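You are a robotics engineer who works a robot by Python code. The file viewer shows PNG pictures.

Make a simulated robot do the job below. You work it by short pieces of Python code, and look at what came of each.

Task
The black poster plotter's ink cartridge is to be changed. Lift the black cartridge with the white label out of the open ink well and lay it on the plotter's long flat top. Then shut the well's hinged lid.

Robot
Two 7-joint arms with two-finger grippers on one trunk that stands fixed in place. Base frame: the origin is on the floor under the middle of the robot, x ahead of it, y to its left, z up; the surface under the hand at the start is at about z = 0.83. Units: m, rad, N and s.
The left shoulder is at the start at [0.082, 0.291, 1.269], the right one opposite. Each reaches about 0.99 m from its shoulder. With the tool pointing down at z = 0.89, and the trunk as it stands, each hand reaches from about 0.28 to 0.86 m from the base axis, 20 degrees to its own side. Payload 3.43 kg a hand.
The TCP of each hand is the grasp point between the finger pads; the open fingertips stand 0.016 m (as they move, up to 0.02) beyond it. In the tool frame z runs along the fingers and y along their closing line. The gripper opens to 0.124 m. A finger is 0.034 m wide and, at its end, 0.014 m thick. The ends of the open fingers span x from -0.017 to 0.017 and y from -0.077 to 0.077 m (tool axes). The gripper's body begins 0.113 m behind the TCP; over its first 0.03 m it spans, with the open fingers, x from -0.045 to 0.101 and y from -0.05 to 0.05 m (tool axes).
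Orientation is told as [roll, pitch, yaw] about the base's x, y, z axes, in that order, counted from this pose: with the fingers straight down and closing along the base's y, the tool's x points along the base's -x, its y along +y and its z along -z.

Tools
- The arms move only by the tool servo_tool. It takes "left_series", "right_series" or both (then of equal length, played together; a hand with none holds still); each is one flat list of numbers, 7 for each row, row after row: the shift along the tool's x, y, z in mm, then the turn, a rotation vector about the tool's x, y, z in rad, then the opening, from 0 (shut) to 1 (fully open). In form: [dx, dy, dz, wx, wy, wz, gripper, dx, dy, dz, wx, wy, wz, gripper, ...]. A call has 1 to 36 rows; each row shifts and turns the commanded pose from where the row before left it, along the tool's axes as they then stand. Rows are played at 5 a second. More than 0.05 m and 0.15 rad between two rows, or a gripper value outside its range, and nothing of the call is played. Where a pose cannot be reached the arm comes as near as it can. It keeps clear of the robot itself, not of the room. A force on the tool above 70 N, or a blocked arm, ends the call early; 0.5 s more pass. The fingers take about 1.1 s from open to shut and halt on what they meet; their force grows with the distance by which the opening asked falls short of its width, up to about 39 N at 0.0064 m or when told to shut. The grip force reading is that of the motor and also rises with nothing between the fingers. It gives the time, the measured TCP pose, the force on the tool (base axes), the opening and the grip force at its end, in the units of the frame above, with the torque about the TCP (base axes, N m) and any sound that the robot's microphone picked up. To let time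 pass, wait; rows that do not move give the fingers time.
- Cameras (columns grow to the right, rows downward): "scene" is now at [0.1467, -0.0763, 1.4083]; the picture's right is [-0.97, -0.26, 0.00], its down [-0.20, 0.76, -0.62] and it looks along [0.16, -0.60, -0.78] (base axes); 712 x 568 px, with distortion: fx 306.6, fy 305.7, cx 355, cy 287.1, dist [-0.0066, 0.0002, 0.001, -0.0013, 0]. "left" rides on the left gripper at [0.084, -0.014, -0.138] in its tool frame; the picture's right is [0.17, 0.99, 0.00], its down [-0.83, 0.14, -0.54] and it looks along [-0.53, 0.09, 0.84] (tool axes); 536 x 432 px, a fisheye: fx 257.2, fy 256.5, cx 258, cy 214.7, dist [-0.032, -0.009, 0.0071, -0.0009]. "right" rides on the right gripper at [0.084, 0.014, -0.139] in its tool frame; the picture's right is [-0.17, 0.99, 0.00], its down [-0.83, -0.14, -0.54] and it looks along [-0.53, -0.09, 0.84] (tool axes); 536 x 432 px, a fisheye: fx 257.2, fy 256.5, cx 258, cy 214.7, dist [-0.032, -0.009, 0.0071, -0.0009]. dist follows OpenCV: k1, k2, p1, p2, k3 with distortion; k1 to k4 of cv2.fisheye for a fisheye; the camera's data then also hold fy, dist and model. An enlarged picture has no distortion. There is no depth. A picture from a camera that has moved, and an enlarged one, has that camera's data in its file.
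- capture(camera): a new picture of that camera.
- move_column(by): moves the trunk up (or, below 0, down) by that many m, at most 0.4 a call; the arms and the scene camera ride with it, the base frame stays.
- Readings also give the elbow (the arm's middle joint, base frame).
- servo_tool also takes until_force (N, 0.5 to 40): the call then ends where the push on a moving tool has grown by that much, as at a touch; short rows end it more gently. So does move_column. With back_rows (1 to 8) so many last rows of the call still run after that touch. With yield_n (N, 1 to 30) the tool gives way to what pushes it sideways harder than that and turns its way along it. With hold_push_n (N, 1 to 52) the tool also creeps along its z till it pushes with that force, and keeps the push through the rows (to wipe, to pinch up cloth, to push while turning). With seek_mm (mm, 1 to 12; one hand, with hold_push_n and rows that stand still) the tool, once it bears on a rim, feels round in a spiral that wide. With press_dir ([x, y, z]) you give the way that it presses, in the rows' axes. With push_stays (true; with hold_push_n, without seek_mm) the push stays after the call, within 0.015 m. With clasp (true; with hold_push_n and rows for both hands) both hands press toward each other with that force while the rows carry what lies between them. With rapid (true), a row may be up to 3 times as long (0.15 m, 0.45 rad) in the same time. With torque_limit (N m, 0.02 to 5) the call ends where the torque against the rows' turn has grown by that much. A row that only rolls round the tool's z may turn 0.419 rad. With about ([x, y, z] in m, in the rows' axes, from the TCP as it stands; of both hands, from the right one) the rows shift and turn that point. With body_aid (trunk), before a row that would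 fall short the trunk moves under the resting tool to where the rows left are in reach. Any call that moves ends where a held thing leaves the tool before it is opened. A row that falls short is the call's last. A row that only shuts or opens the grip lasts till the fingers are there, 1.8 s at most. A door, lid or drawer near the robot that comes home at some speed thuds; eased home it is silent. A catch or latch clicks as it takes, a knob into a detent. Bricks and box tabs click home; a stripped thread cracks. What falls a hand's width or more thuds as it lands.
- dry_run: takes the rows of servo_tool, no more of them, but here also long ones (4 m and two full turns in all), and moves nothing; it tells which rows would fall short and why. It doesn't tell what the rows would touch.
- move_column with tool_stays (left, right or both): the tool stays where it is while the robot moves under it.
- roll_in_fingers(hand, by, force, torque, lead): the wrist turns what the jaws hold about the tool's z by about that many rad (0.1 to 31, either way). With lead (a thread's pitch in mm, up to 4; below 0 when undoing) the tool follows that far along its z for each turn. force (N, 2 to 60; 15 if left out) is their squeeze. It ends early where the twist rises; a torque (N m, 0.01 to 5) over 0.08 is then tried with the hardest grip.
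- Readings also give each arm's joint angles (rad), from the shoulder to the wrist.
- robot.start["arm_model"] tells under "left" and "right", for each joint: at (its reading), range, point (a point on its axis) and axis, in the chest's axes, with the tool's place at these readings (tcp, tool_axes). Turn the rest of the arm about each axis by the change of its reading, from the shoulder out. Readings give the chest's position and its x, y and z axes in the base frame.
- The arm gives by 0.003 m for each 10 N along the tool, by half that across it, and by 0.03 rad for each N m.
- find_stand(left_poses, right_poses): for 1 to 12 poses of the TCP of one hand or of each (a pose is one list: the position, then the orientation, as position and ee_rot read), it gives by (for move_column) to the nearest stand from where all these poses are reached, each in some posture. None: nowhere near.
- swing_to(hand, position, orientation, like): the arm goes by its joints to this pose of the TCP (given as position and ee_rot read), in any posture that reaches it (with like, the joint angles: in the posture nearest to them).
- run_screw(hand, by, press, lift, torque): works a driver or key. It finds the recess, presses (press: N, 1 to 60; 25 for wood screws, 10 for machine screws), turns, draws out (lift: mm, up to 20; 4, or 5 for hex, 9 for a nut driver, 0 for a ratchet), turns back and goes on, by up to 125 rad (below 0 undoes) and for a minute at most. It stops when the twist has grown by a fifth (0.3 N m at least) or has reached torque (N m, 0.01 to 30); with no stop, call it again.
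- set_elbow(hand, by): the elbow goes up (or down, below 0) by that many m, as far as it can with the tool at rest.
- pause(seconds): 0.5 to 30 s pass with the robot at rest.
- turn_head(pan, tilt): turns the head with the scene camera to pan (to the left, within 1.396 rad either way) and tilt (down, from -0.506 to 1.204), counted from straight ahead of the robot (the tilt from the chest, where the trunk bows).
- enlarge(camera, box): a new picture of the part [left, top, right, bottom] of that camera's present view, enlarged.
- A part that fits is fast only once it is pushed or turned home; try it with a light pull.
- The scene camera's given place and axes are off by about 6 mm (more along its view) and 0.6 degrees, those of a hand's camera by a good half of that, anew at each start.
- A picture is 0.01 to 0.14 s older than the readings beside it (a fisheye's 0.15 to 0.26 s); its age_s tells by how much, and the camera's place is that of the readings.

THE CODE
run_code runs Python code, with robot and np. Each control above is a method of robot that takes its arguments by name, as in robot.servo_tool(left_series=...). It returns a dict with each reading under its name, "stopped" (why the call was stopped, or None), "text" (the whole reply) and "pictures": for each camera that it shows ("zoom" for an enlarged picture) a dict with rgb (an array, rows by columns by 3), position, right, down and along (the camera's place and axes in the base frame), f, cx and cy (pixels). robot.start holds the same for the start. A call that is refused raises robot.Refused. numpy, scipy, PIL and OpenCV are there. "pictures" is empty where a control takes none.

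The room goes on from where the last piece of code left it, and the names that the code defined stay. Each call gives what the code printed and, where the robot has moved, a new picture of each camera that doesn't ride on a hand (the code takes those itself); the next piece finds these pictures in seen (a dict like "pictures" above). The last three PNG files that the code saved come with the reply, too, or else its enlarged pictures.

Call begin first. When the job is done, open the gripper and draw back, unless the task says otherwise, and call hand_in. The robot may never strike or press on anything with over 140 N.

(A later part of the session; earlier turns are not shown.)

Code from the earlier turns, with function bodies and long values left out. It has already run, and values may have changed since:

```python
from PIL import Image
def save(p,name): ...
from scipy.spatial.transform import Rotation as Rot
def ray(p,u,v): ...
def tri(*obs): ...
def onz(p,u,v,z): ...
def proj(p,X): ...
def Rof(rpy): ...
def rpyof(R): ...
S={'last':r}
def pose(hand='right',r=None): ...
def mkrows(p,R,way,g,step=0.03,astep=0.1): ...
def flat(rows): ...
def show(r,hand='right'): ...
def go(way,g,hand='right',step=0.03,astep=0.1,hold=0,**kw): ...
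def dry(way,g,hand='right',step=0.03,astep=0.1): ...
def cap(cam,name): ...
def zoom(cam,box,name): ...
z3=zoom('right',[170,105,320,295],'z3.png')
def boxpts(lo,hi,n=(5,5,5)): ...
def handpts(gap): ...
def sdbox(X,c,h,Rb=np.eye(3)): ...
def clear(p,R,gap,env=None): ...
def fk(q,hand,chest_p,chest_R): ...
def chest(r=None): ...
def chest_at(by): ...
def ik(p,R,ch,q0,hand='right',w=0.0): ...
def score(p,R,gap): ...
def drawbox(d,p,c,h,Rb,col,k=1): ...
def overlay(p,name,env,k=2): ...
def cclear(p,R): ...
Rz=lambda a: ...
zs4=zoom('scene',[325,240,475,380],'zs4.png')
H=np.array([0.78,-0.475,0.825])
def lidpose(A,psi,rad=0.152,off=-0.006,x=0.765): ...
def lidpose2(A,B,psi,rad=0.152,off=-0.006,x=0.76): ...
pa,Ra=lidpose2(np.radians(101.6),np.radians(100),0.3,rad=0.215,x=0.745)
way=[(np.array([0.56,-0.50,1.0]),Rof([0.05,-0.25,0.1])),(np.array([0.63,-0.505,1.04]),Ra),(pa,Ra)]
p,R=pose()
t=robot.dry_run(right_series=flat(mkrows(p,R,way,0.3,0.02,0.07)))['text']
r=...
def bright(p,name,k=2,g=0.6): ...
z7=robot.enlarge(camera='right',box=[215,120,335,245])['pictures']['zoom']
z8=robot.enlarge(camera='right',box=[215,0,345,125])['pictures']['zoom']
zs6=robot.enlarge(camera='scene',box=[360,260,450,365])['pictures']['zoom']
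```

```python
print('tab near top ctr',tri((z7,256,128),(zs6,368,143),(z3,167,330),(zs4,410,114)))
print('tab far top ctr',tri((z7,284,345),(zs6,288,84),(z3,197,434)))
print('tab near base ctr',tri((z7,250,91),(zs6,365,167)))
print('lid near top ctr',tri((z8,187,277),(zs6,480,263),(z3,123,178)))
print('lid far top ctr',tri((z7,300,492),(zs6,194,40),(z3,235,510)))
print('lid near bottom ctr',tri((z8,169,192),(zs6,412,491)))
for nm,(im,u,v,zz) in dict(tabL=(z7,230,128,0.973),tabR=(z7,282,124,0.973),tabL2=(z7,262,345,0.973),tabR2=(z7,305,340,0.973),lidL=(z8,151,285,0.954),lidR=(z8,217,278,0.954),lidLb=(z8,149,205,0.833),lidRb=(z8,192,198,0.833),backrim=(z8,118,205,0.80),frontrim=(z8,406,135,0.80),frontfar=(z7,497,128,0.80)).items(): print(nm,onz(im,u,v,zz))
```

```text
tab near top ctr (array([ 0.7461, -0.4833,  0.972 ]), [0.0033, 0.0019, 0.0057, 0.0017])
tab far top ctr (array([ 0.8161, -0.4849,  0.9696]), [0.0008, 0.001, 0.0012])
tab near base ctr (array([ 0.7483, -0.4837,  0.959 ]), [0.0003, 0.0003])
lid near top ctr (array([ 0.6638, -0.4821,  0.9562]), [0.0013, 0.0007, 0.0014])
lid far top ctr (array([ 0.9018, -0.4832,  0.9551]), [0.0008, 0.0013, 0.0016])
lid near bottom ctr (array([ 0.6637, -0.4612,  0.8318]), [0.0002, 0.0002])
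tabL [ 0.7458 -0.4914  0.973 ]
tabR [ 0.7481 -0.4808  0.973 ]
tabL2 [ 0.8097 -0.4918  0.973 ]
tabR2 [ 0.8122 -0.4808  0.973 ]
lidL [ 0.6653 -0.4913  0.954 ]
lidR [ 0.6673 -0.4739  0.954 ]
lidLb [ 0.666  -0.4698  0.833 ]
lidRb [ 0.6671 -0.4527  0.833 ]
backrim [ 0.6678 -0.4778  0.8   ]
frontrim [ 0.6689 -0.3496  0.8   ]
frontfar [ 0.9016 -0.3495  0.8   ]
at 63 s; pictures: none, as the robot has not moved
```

```python
H=np.array([0.78,-0.478,0.827]); PSI=0.3; XG=0.772
def lp(Ad,Bd,rad,off=-0.0175,x=XG): return lidpose2(np.radians(Ad),np.radians(Bd),PSI,rad=rad,off=off,x=x)
def P2(Ad,Bd,gap,d,x=XG+0.003):
    A=np.radians(Ad); E,R=lidpose2(A,np.radians(Bd),PSI,rad=0.143,off=-0.0225,x=x)
    return E-R[:,2]*(0.019-d)-gap/2*R[:,1],R
g1=0.027/0.124
way=[lp(100,100,0.18,x=XG-0.012),lp(100,100,0.141)]
arc=[lp(a,a,0.141) for a in range(95,64,-5)]
fin=[P2(a,45+20*a/65,0.042,0.012) for a in (55,45,35,25,15,5,0,-3)]
p,R=pose(); rows=mkrows(p,R,way+arc+fin,g1,0.04,0.14); print(len(rows),robot.dry_run(right_series=flat(rows))['text'])
r=go(way[:1],0.033/0.124,step=0.012,hold=2)
r=go(way[1:],0.033/0.124,step=0.006,until_force=3)
print(way[1][0])
p15=cap('right','r15.png')
zs6=robot.enlarge(camera='scene',box=[360,240,460,365])['pictures']['zoom']; bright(zs6,'zs6.png',k=1)
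```

```text
18 every row is in reach
stopped None | t 64.1 pos [0.7581, -0.4919, 1.0095] rot [0.187, -0.299, -0.056] F [0.6, 1.1, -0.3] T [0.0, 0.0, -0.02] gap 0.0333 gf 0.1
   q [2.519, 0.747, -2.073, 0.998, -1.157, 0.447, 1.934] elbow [0.3778, -0.5314, 1.312]
   >> right joints allow a turn about the tool's z of: [1.222, -5.236]
stopped None | t 66.4 pos [0.7729, -0.4866, 0.9679] rot [0.18, -0.293, -0.052] F [-0.2, -0.7, 0.5] T [0.02, 0.02, -0.01] gap 0.0333 gf 0.0
   q [2.452, 0.707, -2.112, 0.958, -1.068, 0.457, 1.962] elbow [0.3935, -0.5198, 1.2913]
   >> right joints allow a turn about the tool's z of: [1.222, -5.236]
[ 0.772      -0.48525026  0.96889674]
at 66 s; pictures: scene, r15.png, zs6.png
```

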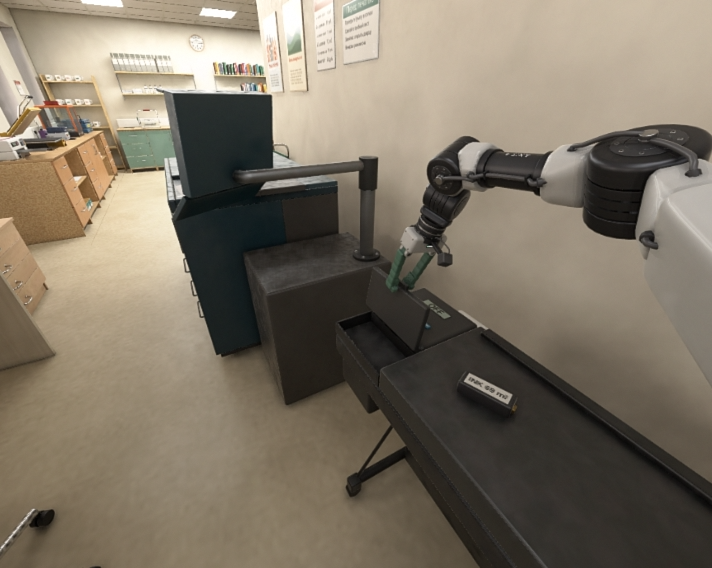

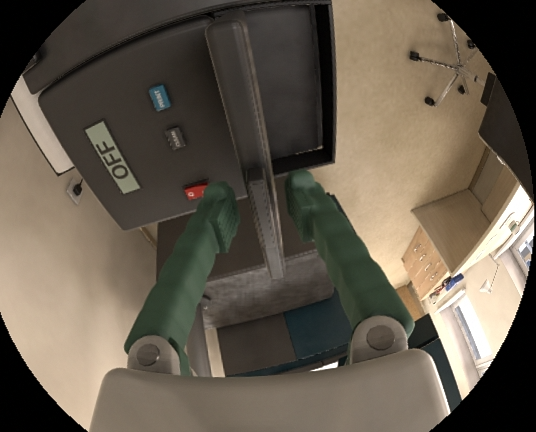

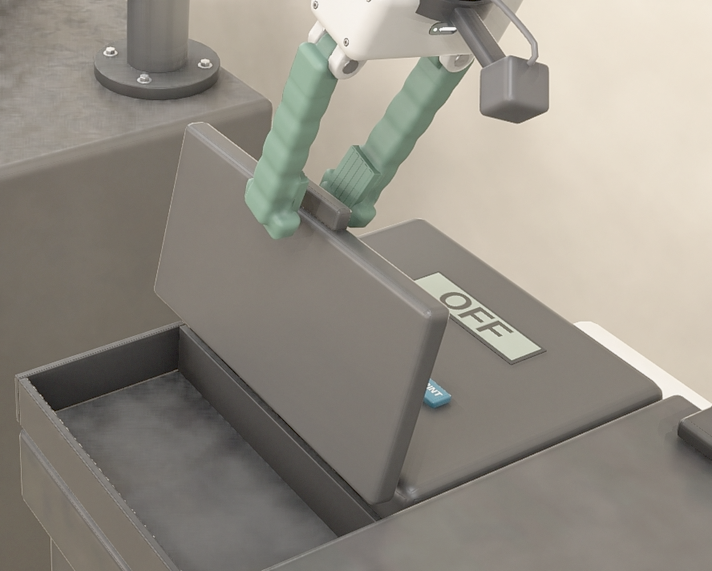

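```python
g1=0.026/0.124
r=robot.servo_tool(right_series=[0,0,0,0,0,0,g1]*2); S['last']=r
arc=[lp(a,a,0.140) for a in np.arange(97.5,64,-2.5)]
r=go(arc,g1,step=0.012,until_force=8)
print(arc[-1][0])
r=robot.pause(seconds=0.6); S['last']=r; show(r)
p16=cap('right','r16.png')
zs6=robot.enlarge(camera='scene',box=[330,240,450,385])['pictures']['zoom']; bright(zs6,'zs6.png',k=1)
z9=robot.enlarge(camera='right',box=[190,130,330,280])['pictures']['zoom']; bright(z9,'z9.png',k=1)
```

```text
stopped None | t 71.1 pos [0.7735, -0.4038, 0.9455] rot [-0.449, -0.273, 0.127] F [0.3, 0.8, -0.5] T [0.0, -0.02, -0.01] gap 0.0264 gf 0.0
   q [2.454, 0.368, -2.218, 1.173, -1.267, -0.044, 2.288] elbow [0.4461, -0.4051, 1.307]
   >> right joints allow a turn about the tool's z of: [0.698, -5.411]
[ 0.772      -0.40297306  0.94648727]
stopped None | t 71.7 pos [0.7733, -0.4038, 0.9454] rot [-0.448, -0.272, 0.13] F [0.2, -1.0, 0.1] T [0.04, 0.01, 0.04] gap 0.0264 gf 0.2
   q [2.454, 0.368, -2.218, 1.173, -1.267, -0.044, 2.286] elbow [0.4461, -0.4051, 1.307]
at 72 s; pictures: scene, r16.png, zs6.png, z9.png
```

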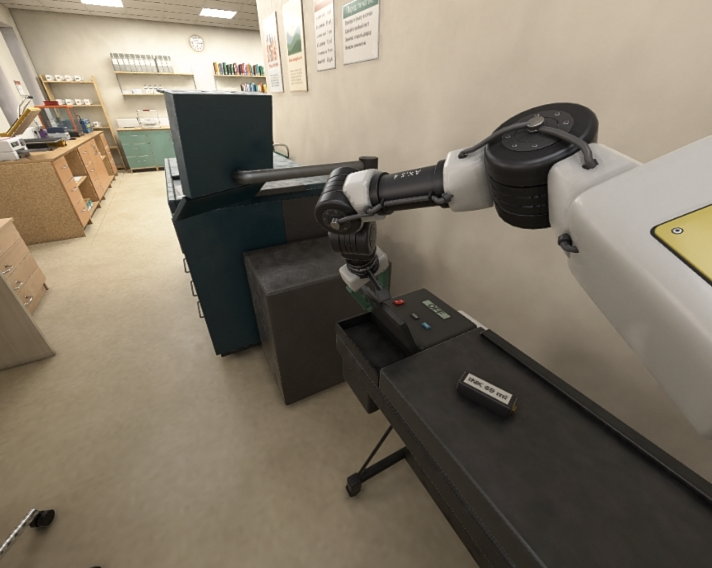

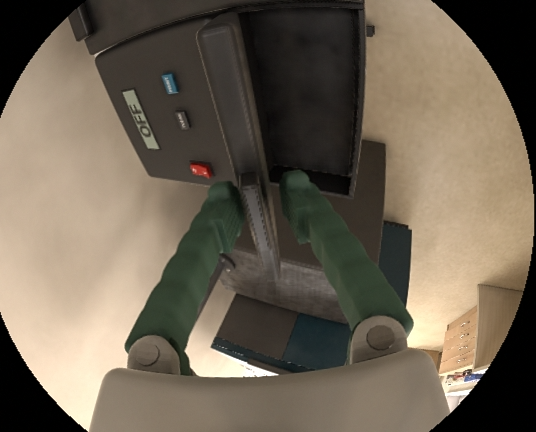

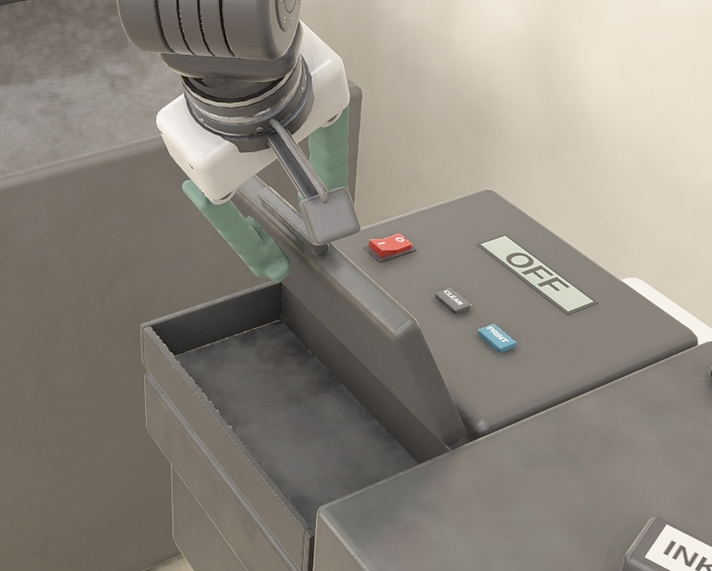

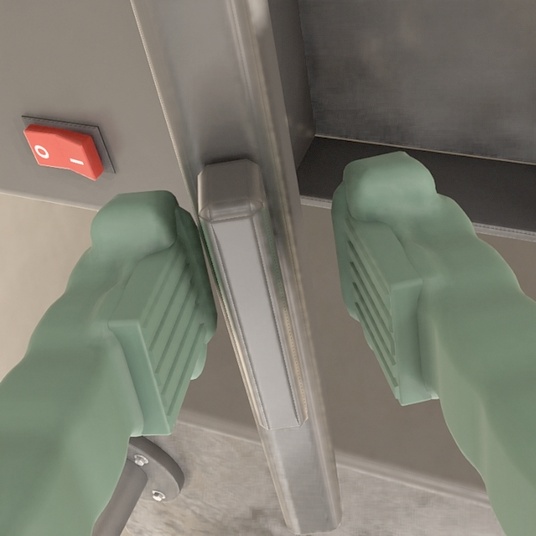

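```python
def Bf(a): return 45+20*a/65
def seg(a):
    gap=0.032 if a>28 else 0.040
    d=np.interp(a,[5,15,60],[0.009,0.012,0.020])
    p_,R_=P2(a,Bf(a),gap,d); return (p_,R_,gap/0.124)
arc=[seg(a) for a in np.arange(62,11,-2.5)]
p,R=pose(); rows=mkrows(p,R,arc+[seg(a) for a in (8,4,0,-3)],g1,0.012,0.1); t=robot.dry_run(right_series=flat(rows))['text']; print(len(rows),t)
if 'every row' in t:
    r=go(arc,g1,step=0.012,until_force=8); print(arc[-1][0])
    p17=cap('right','r17.png')
    zs6=robot.enlarge(camera='scene',box=[300,280,440,410])['pictures']['zoom']; bright(zs6,'zs6.png',k=1)
    z9=robot.enlarge(camera='right',box=[190,130,330,280])['pictures']['zoom']; bright(z9,'z9.png',k=1)
```

```text
25 every row is in reach
stopped None | t 77.2 pos [0.7724, -0.3418, 0.855] rot [-0.746, -0.223, 0.201] F [0.6, -0.4, 0.7] T [-0.01, 0.01, 0.0] gap 0.0405 gf 0.0
   q [2.21, 0.017, -2.358, 0.897, -1.351, -0.154, 2.4] elbow [0.4756, -0.2761, 1.2195]
   >> right joints allow a turn about the tool's z of: [0.698, -5.411]
[ 0.77266539 -0.34348849  0.85359434]
at 77 s; pictures: scene, r17.png, zs6.png, z9.png
```

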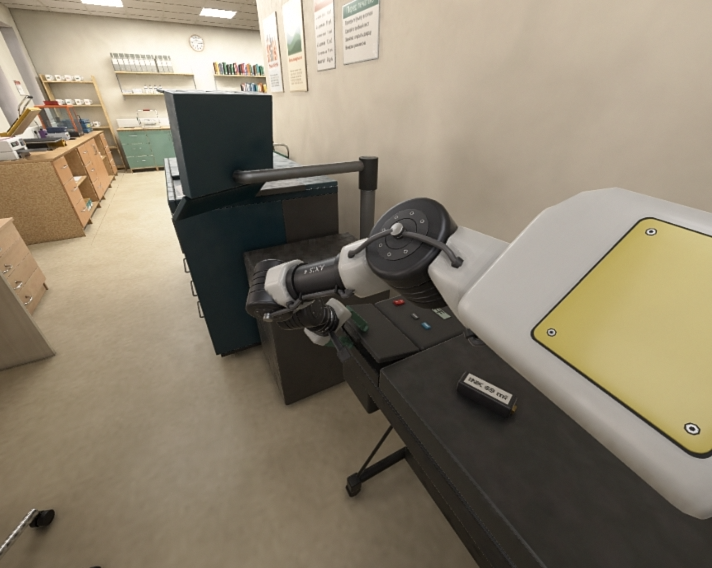

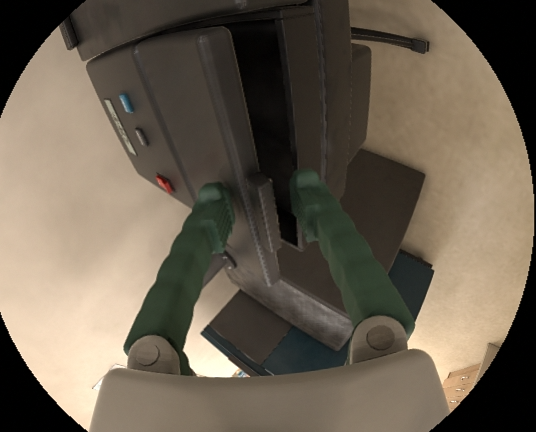

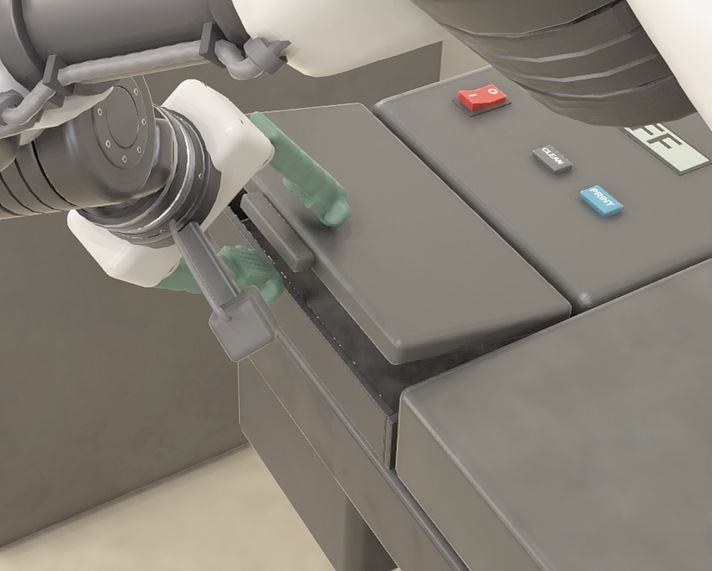

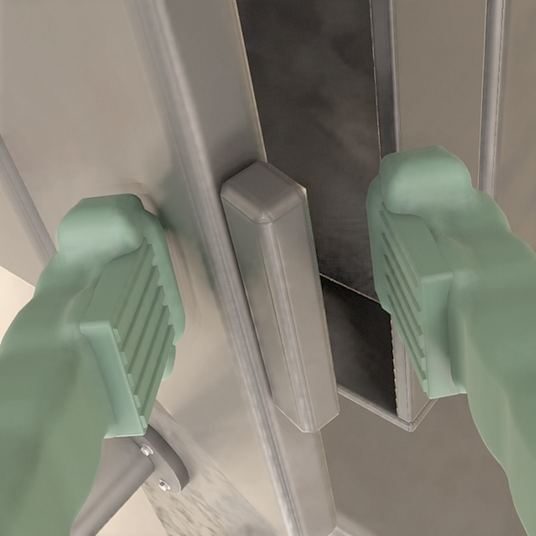

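```python
p,R=pose(); g2=0.054/0.124
p1=p+R[:,1]*0.007+np.array([0,0,0.002])
way=[(p1,R,g2),(p1+np.array([0,0.001,-0.046]),R,g2)]
dry(way,g2,step=0.004)
r=go(way[:1],g2,step=0.004,hold=1)
r=go(way[1:],g2,step=0.002,until_force=5)
r=robot.pause(seconds=0.6); S['last']=r; show(r)
p18=cap('right','r18.png')
zs6=robot.enlarge(camera='scene',box=[300,280,440,410])['pictures']['zoom']; bright(zs6,'zs6.png',k=1)
z9=robot.enlarge(camera='right',box=[170,10,350,290])['pictures']['zoom']; bright(z9,'z9.png',k=2)
```

```text
14 every row is in reach
stopped None | t 78.0 pos [0.7709, -0.3387, 0.8515] rot [-0.746, -0.223, 0.199] F [-0.7, 0.2, -0.5] T [-0.03, -0.02, 0.01] gap 0.0543 gf 0.1
   q [2.201, 0.007, -2.356, 0.885, -1.353, -0.154, 2.402] elbow [0.4763, -0.2725, 1.2127]
   >> right joints allow a turn about the tool's z of: [0.698, -5.411]
stopped stopped in row 16 (right hand): the force on the tool changed by as much as was asked; the commanded pose now lies on the row's line, as far along as the tool got | t 81.8 pos [0.7729, -0.3359, 0.8255] rot [-0.756, -0.222, 0.199] F [-0.5, 1.0, 0.9] T [-0.02, 0.04, -0.02] gap 0.0543 gf 0.6
   q [2.122, -0.01, -2.318, 0.785, -1.346, -0.206, 2.354] elbow [0.475, -0.2637, 1.1859]
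   >> right joints allow a turn about the tool's z of: [0.698, -5.411]
   >> heard: thud
   >> stopped in row 16 (right hand): the force on the tool changed by as much as was asked; the commanded pose now lies on the row's line, as far along as the tool got
stopped None | t 82.4 pos [0.7729, -0.3359, 0.8254] rot [-0.757, -0.222, 0.199] F [0.2, -0.4, 2.4] T [-0.1, 0.0, 0.0] gap 0.0543 gf 0.8
   q [2.122, -0.01, -2.318, 0.784, -1.346, -0.206, 2.354] elbow [0.4752, -0.2615, 1.1852]
at 82 s; pictures: scene, r18.png, zs6.png, z9.png
```

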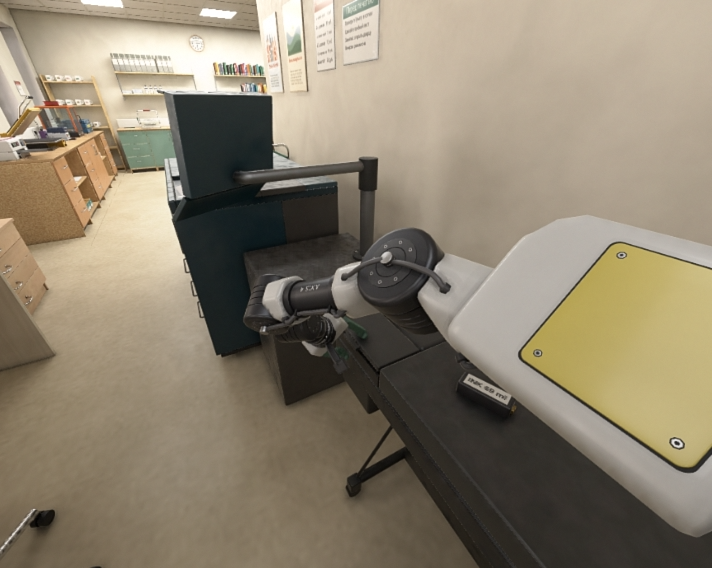

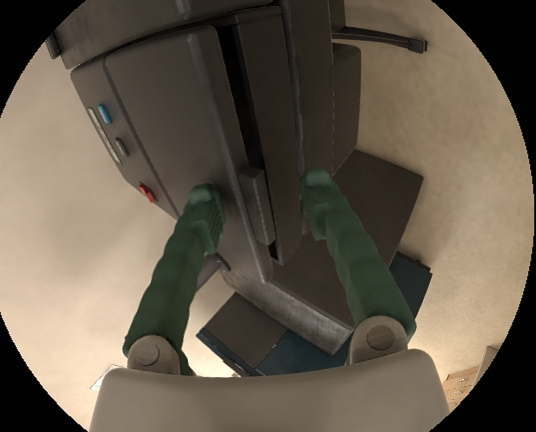

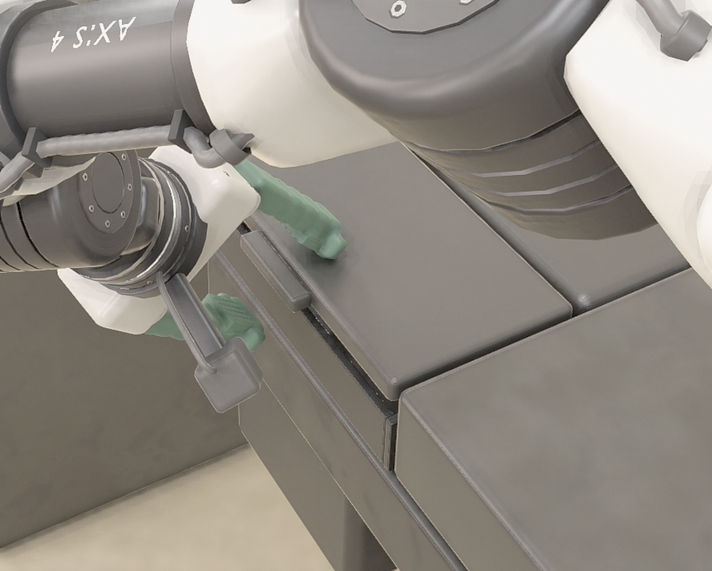

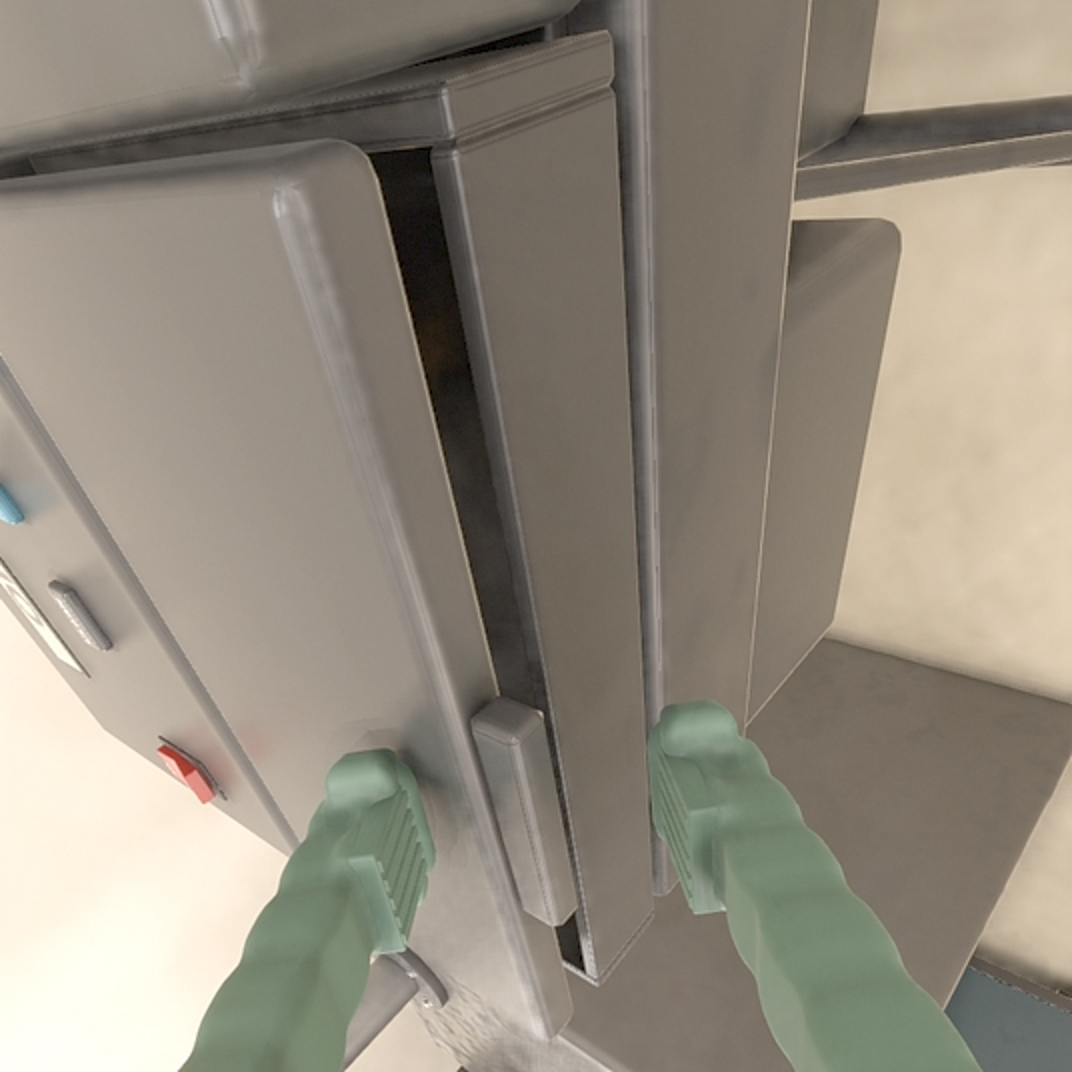

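```python
print('lid front near top corner',tri((z9,142,100),(zs6,393,383)))
print('plotter top corner',tri((z9,122,38),(zs6,403,397)))
print('rim corner',tri((z9,225,43),(zs6,393,417)))
print('lid back near top corner on x=0.665:')
def onx(p,u,v,x):
    o,d=ray(p,u,v); return (o+d*(x-o[0])/d[0]).round(4)
def ony(p,u,v,y):
    o,d=ray(p,u,v); return (o+d*(y-o[1])/d[1]).round(4)
for x in (0.662,0.666,0.67): print(onx(zs6,393,383,x),onx(zs6,568,303,x))
za=robot.enlarge(camera='right',box=[60,0,290,100])['pictures']['zoom']; bright(za,'za.png',k=2,g=0.5)
zb=robot.enlarge(camera='scene',box=[360,335,430,385])['pictures']['zoom']; bright(zb,'zb.png',k=1,g=0.55)
zc=robot.enlarge(camera='left',box=[0,130,120,270])['pictures']['zoom']; bright(zc,'zc.png',k=2,g=0.55)
```

```text
lid front near top corner (array([ 0.665 , -0.3515,  0.8246]), [0.0004, 0.0004])
plotter top corner (array([ 0.6542, -0.3511,  0.8245]), [0.0, 0.0])
rim corner (array([ 0.6611, -0.3489,  0.799 ]), [0.0032, 0.0032])
lid back near top corner on x=0.665:
[ 0.662  -0.3494  0.829 ] [ 0.662  -0.4705  0.8341]
[ 0.666  -0.3521  0.8239] [ 0.666  -0.4744  0.8291]
[ 0.67   -0.3549  0.8189] [ 0.67   -0.4783  0.8241]
at 82 s; pictures: za.png, zb.png, zc.png
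```

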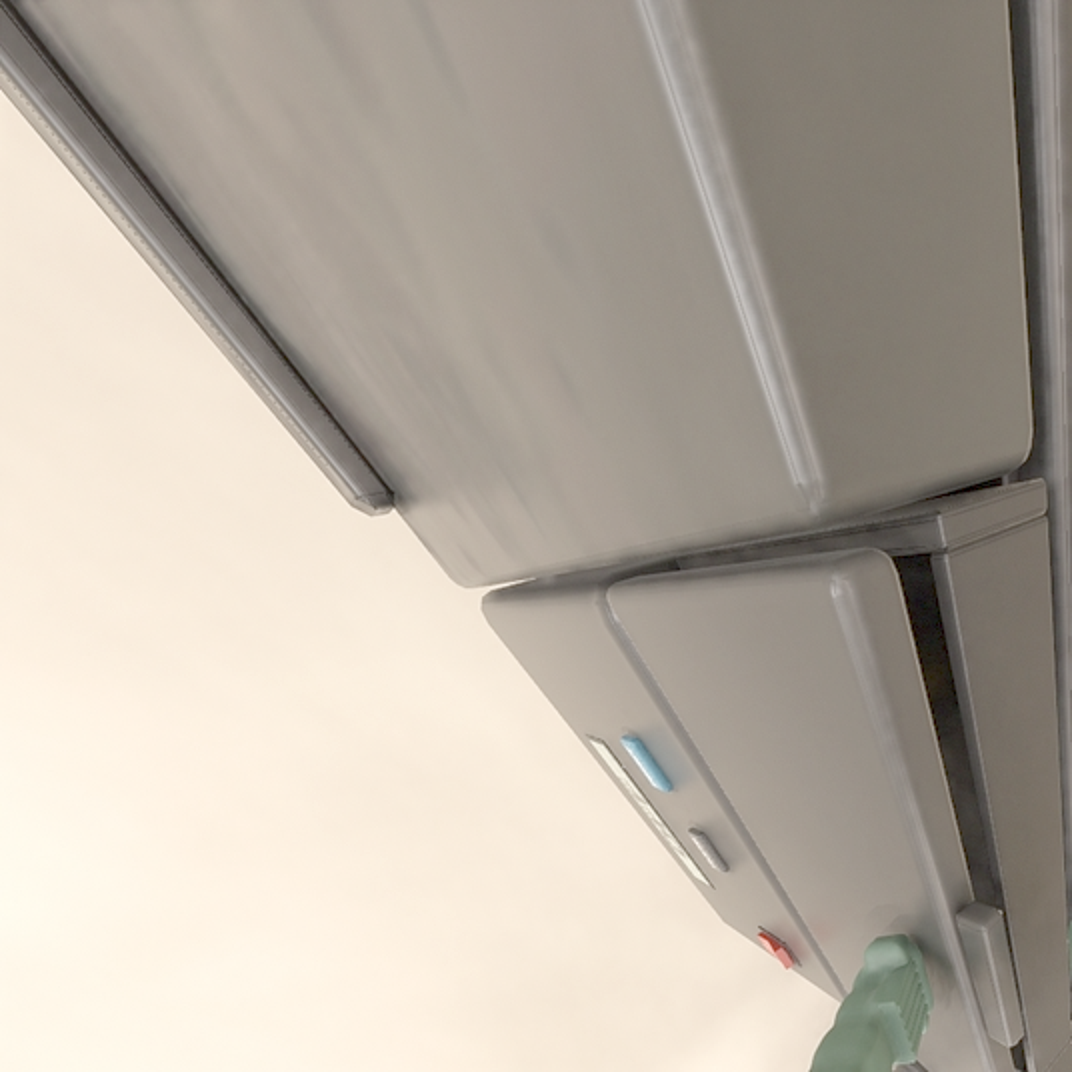

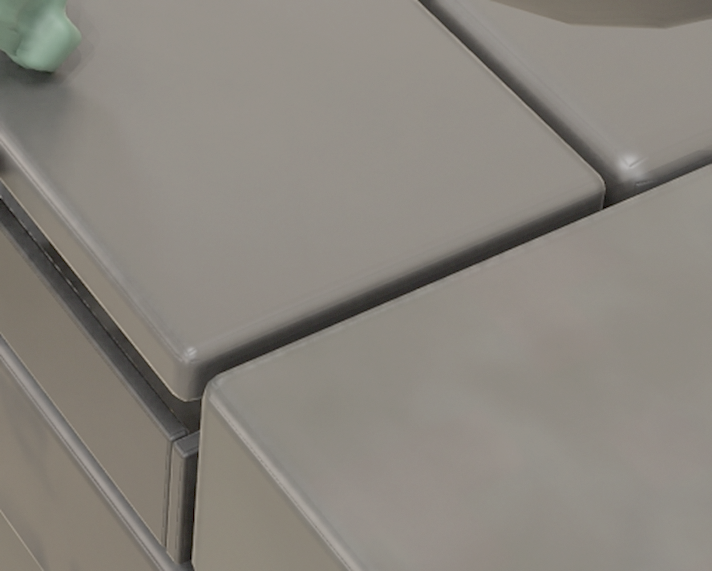

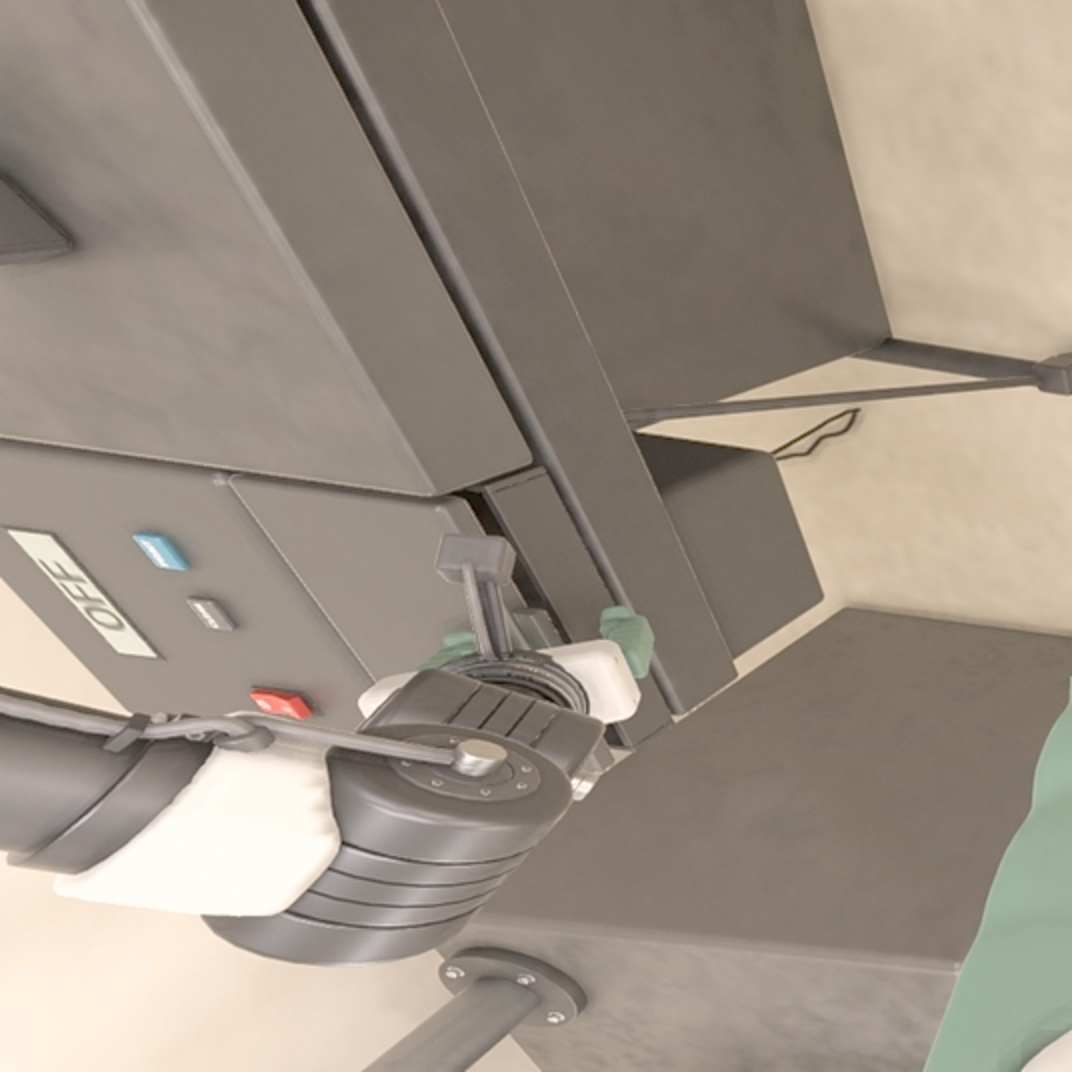

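```python
p,R=pose()
way=[(p-0.015*R[:,2]+R[:,1]*0.0,R),(p-0.06*R[:,2],R)]
dry(way,g2,step=0.008)
r=go(way,g2,step=0.008,until_force=6)
p,R=pose()
way=[(np.array([0.72,-0.29,0.93]),Rof([-0.55,-0.25,0.15])),(np.array([0.66,-0.29,1.02]),Rof([-0.25,-0.25,0.1]))]
t=robot.dry_run(right_series=flat(mkrows(p,R,way,g2,0.02,0.07)))['text']; print(t)
if 'every row' in t and not r['stopped']:
    r=go(way,g2,step=0.02,astep=0.07)
    r=robot.servo_tool(right_series=[0,0,0,0,0,0,1.0]*2); S['last']=r; show(r)
    r=robot.pause(seconds=2); S['last']=r; show(r)
p19=cap('right','r19.png')
zf=robot.enlarge(camera='scene',box=[320,275,540,435])['pictures']['zoom']; bright(zf,'zf.png',k=1,g=0.65)
zl=robot.enlarge(camera='left',box=[0,100,120,270])['pictures']['zoom']; bright(zl,'zl.png',k=2,g=0.6)
```

```text
8 every row is in reach
stopped None | t 85.2 pos [0.754, -0.2975, 0.8681] rot [-0.753, -0.224, 0.202] F [-0.6, 0.2, -0.1] T [-0.01, 0.02, -0.04] gap 0.0543 gf 0.1
   q [2.204, -0.023, -2.243, 0.916, -1.464, -0.216, 2.443] elbow [0.4761, -0.2576, 1.2184]
   >> right joints allow a turn about the tool's z of: [0.524, -5.585]
every row is in reach
stopped None | t 87.6 pos [0.6612, -0.2903, 1.02] rot [-0.249, -0.248, 0.102] F [0.3, -0.5, 0.0] T [-0.02, 0.04, 0.01] gap 0.0543 gf 0.1
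   q [2.709, 0.433, -2.138, 1.684, -1.318, 0.141, 2.656] elbow [0.404, -0.4261, 1.3932]
   >> right joints allow a turn about the tool's z of: [0.349, -5.76]
stopped None | t 88.7 pos [0.6621, -0.2903, 1.0198] rot [-0.249, -0.246, 0.102] F [-0.5, 0.3, 0.4] T [-0.03, 0.01, 0.02] gap 0.1237 gf 0.0
   q [2.709, 0.433, -2.136, 1.684, -1.319, 0.141, 2.656] elbow [0.404, -0.4261, 1.3932]
   >> right joints allow a turn about the tool's z of: [0.349, -5.76]
stopped None | t 90.7 pos [0.662, -0.2903, 1.0199] rot [-0.249, -0.246, 0.102] F [0.1, -0.3, -0.7] T [-0.02, -0.02, 0.02] gap 0.1237 gf 0.0
   q [2.707, 0.433, -2.136, 1.684, -1.319, 0.141, 2.656] elbow [0.404, -0.4261, 1.3932]
at 91 s; pictures: scene, r19.png, zf.png, zl.png
```

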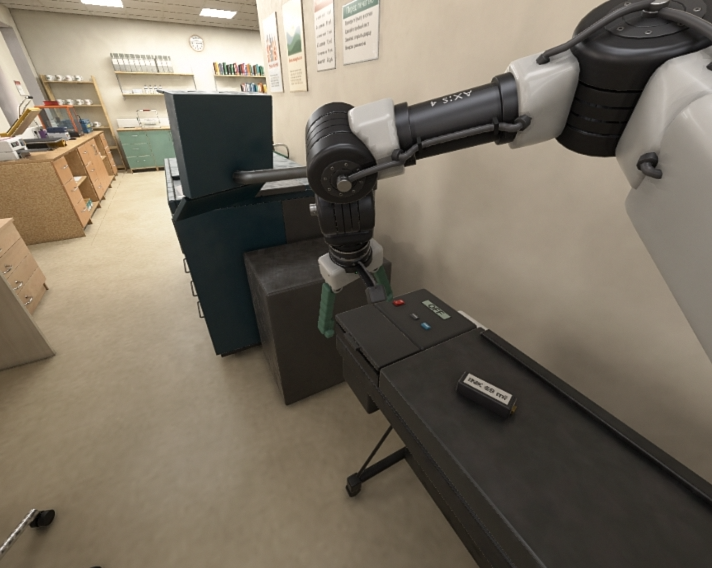

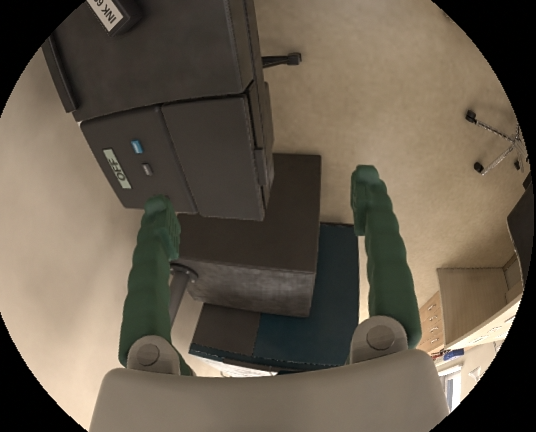

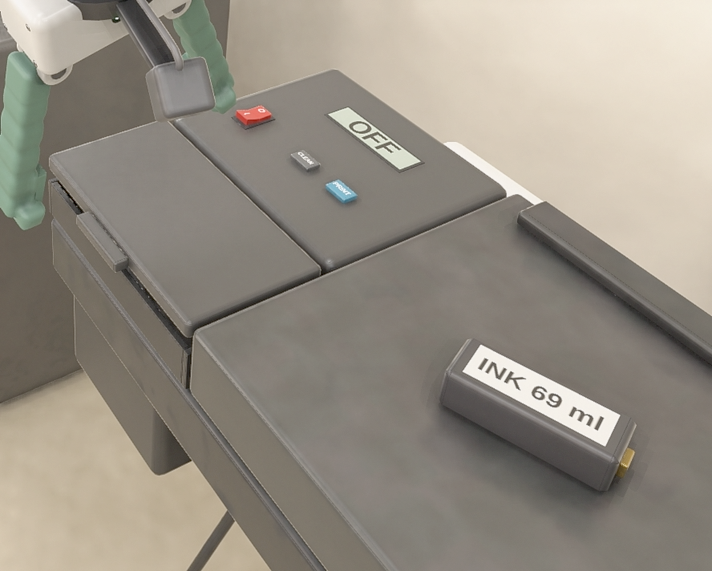

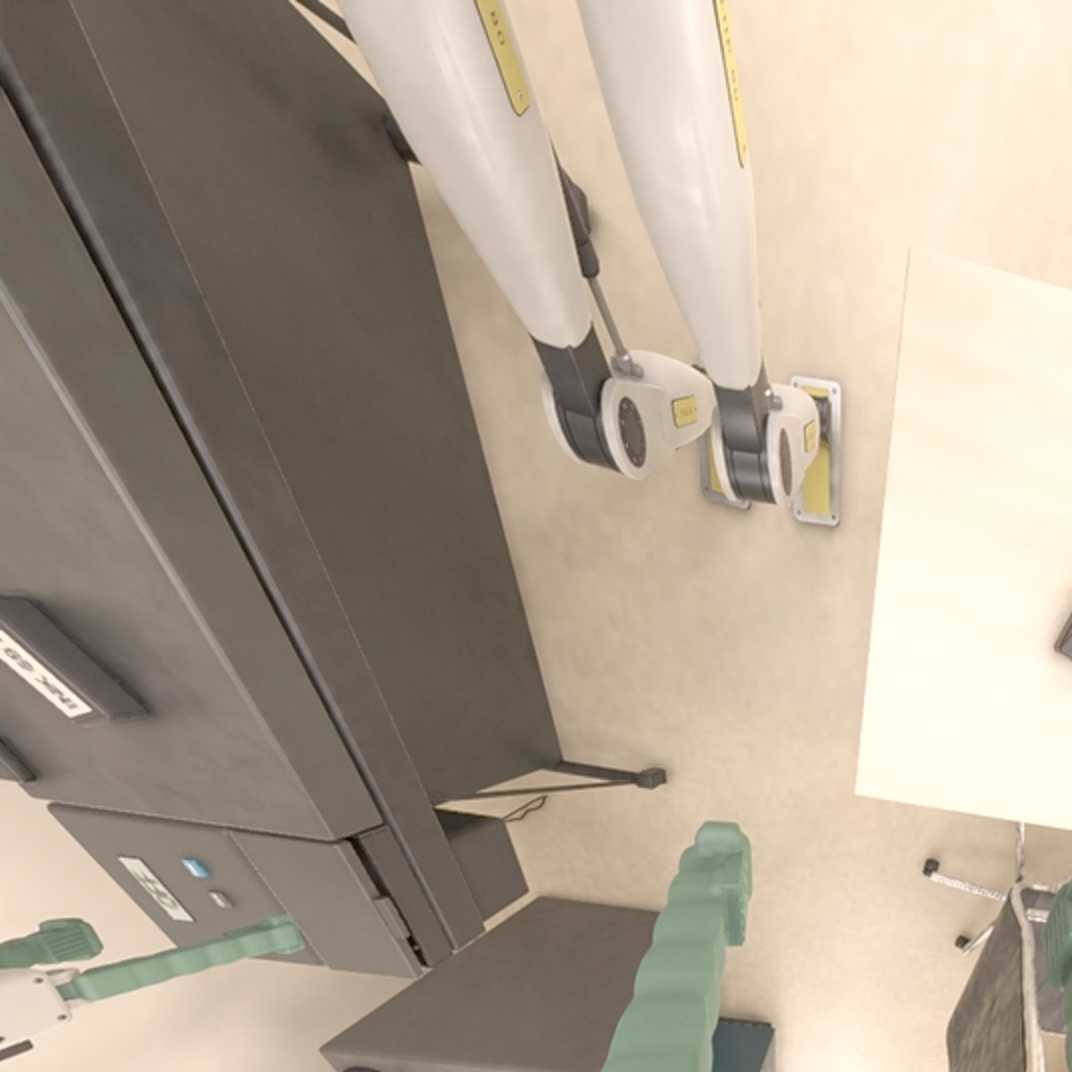

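```python
print('lid front/back near corners',onx(zf,191,328,0.665),onx(zf,319,269,0.665))
print('plotter top corner',onx(zf,197,333,0.654))
print('cartridge label centre',onz(zf,541,395,0.865))
```

```text
lid front/back near corners [ 0.665  -0.3536  0.8201] [ 0.665  -0.4754  0.8256]
plotter top corner [ 0.654  -0.3516  0.8261]
cartridge label centre [ 0.4722 -0.4969  0.865 ]
at 91 s; pictures: none, as the robot has not moved
```

Request:
hand_in()

```text
Handed in.
```

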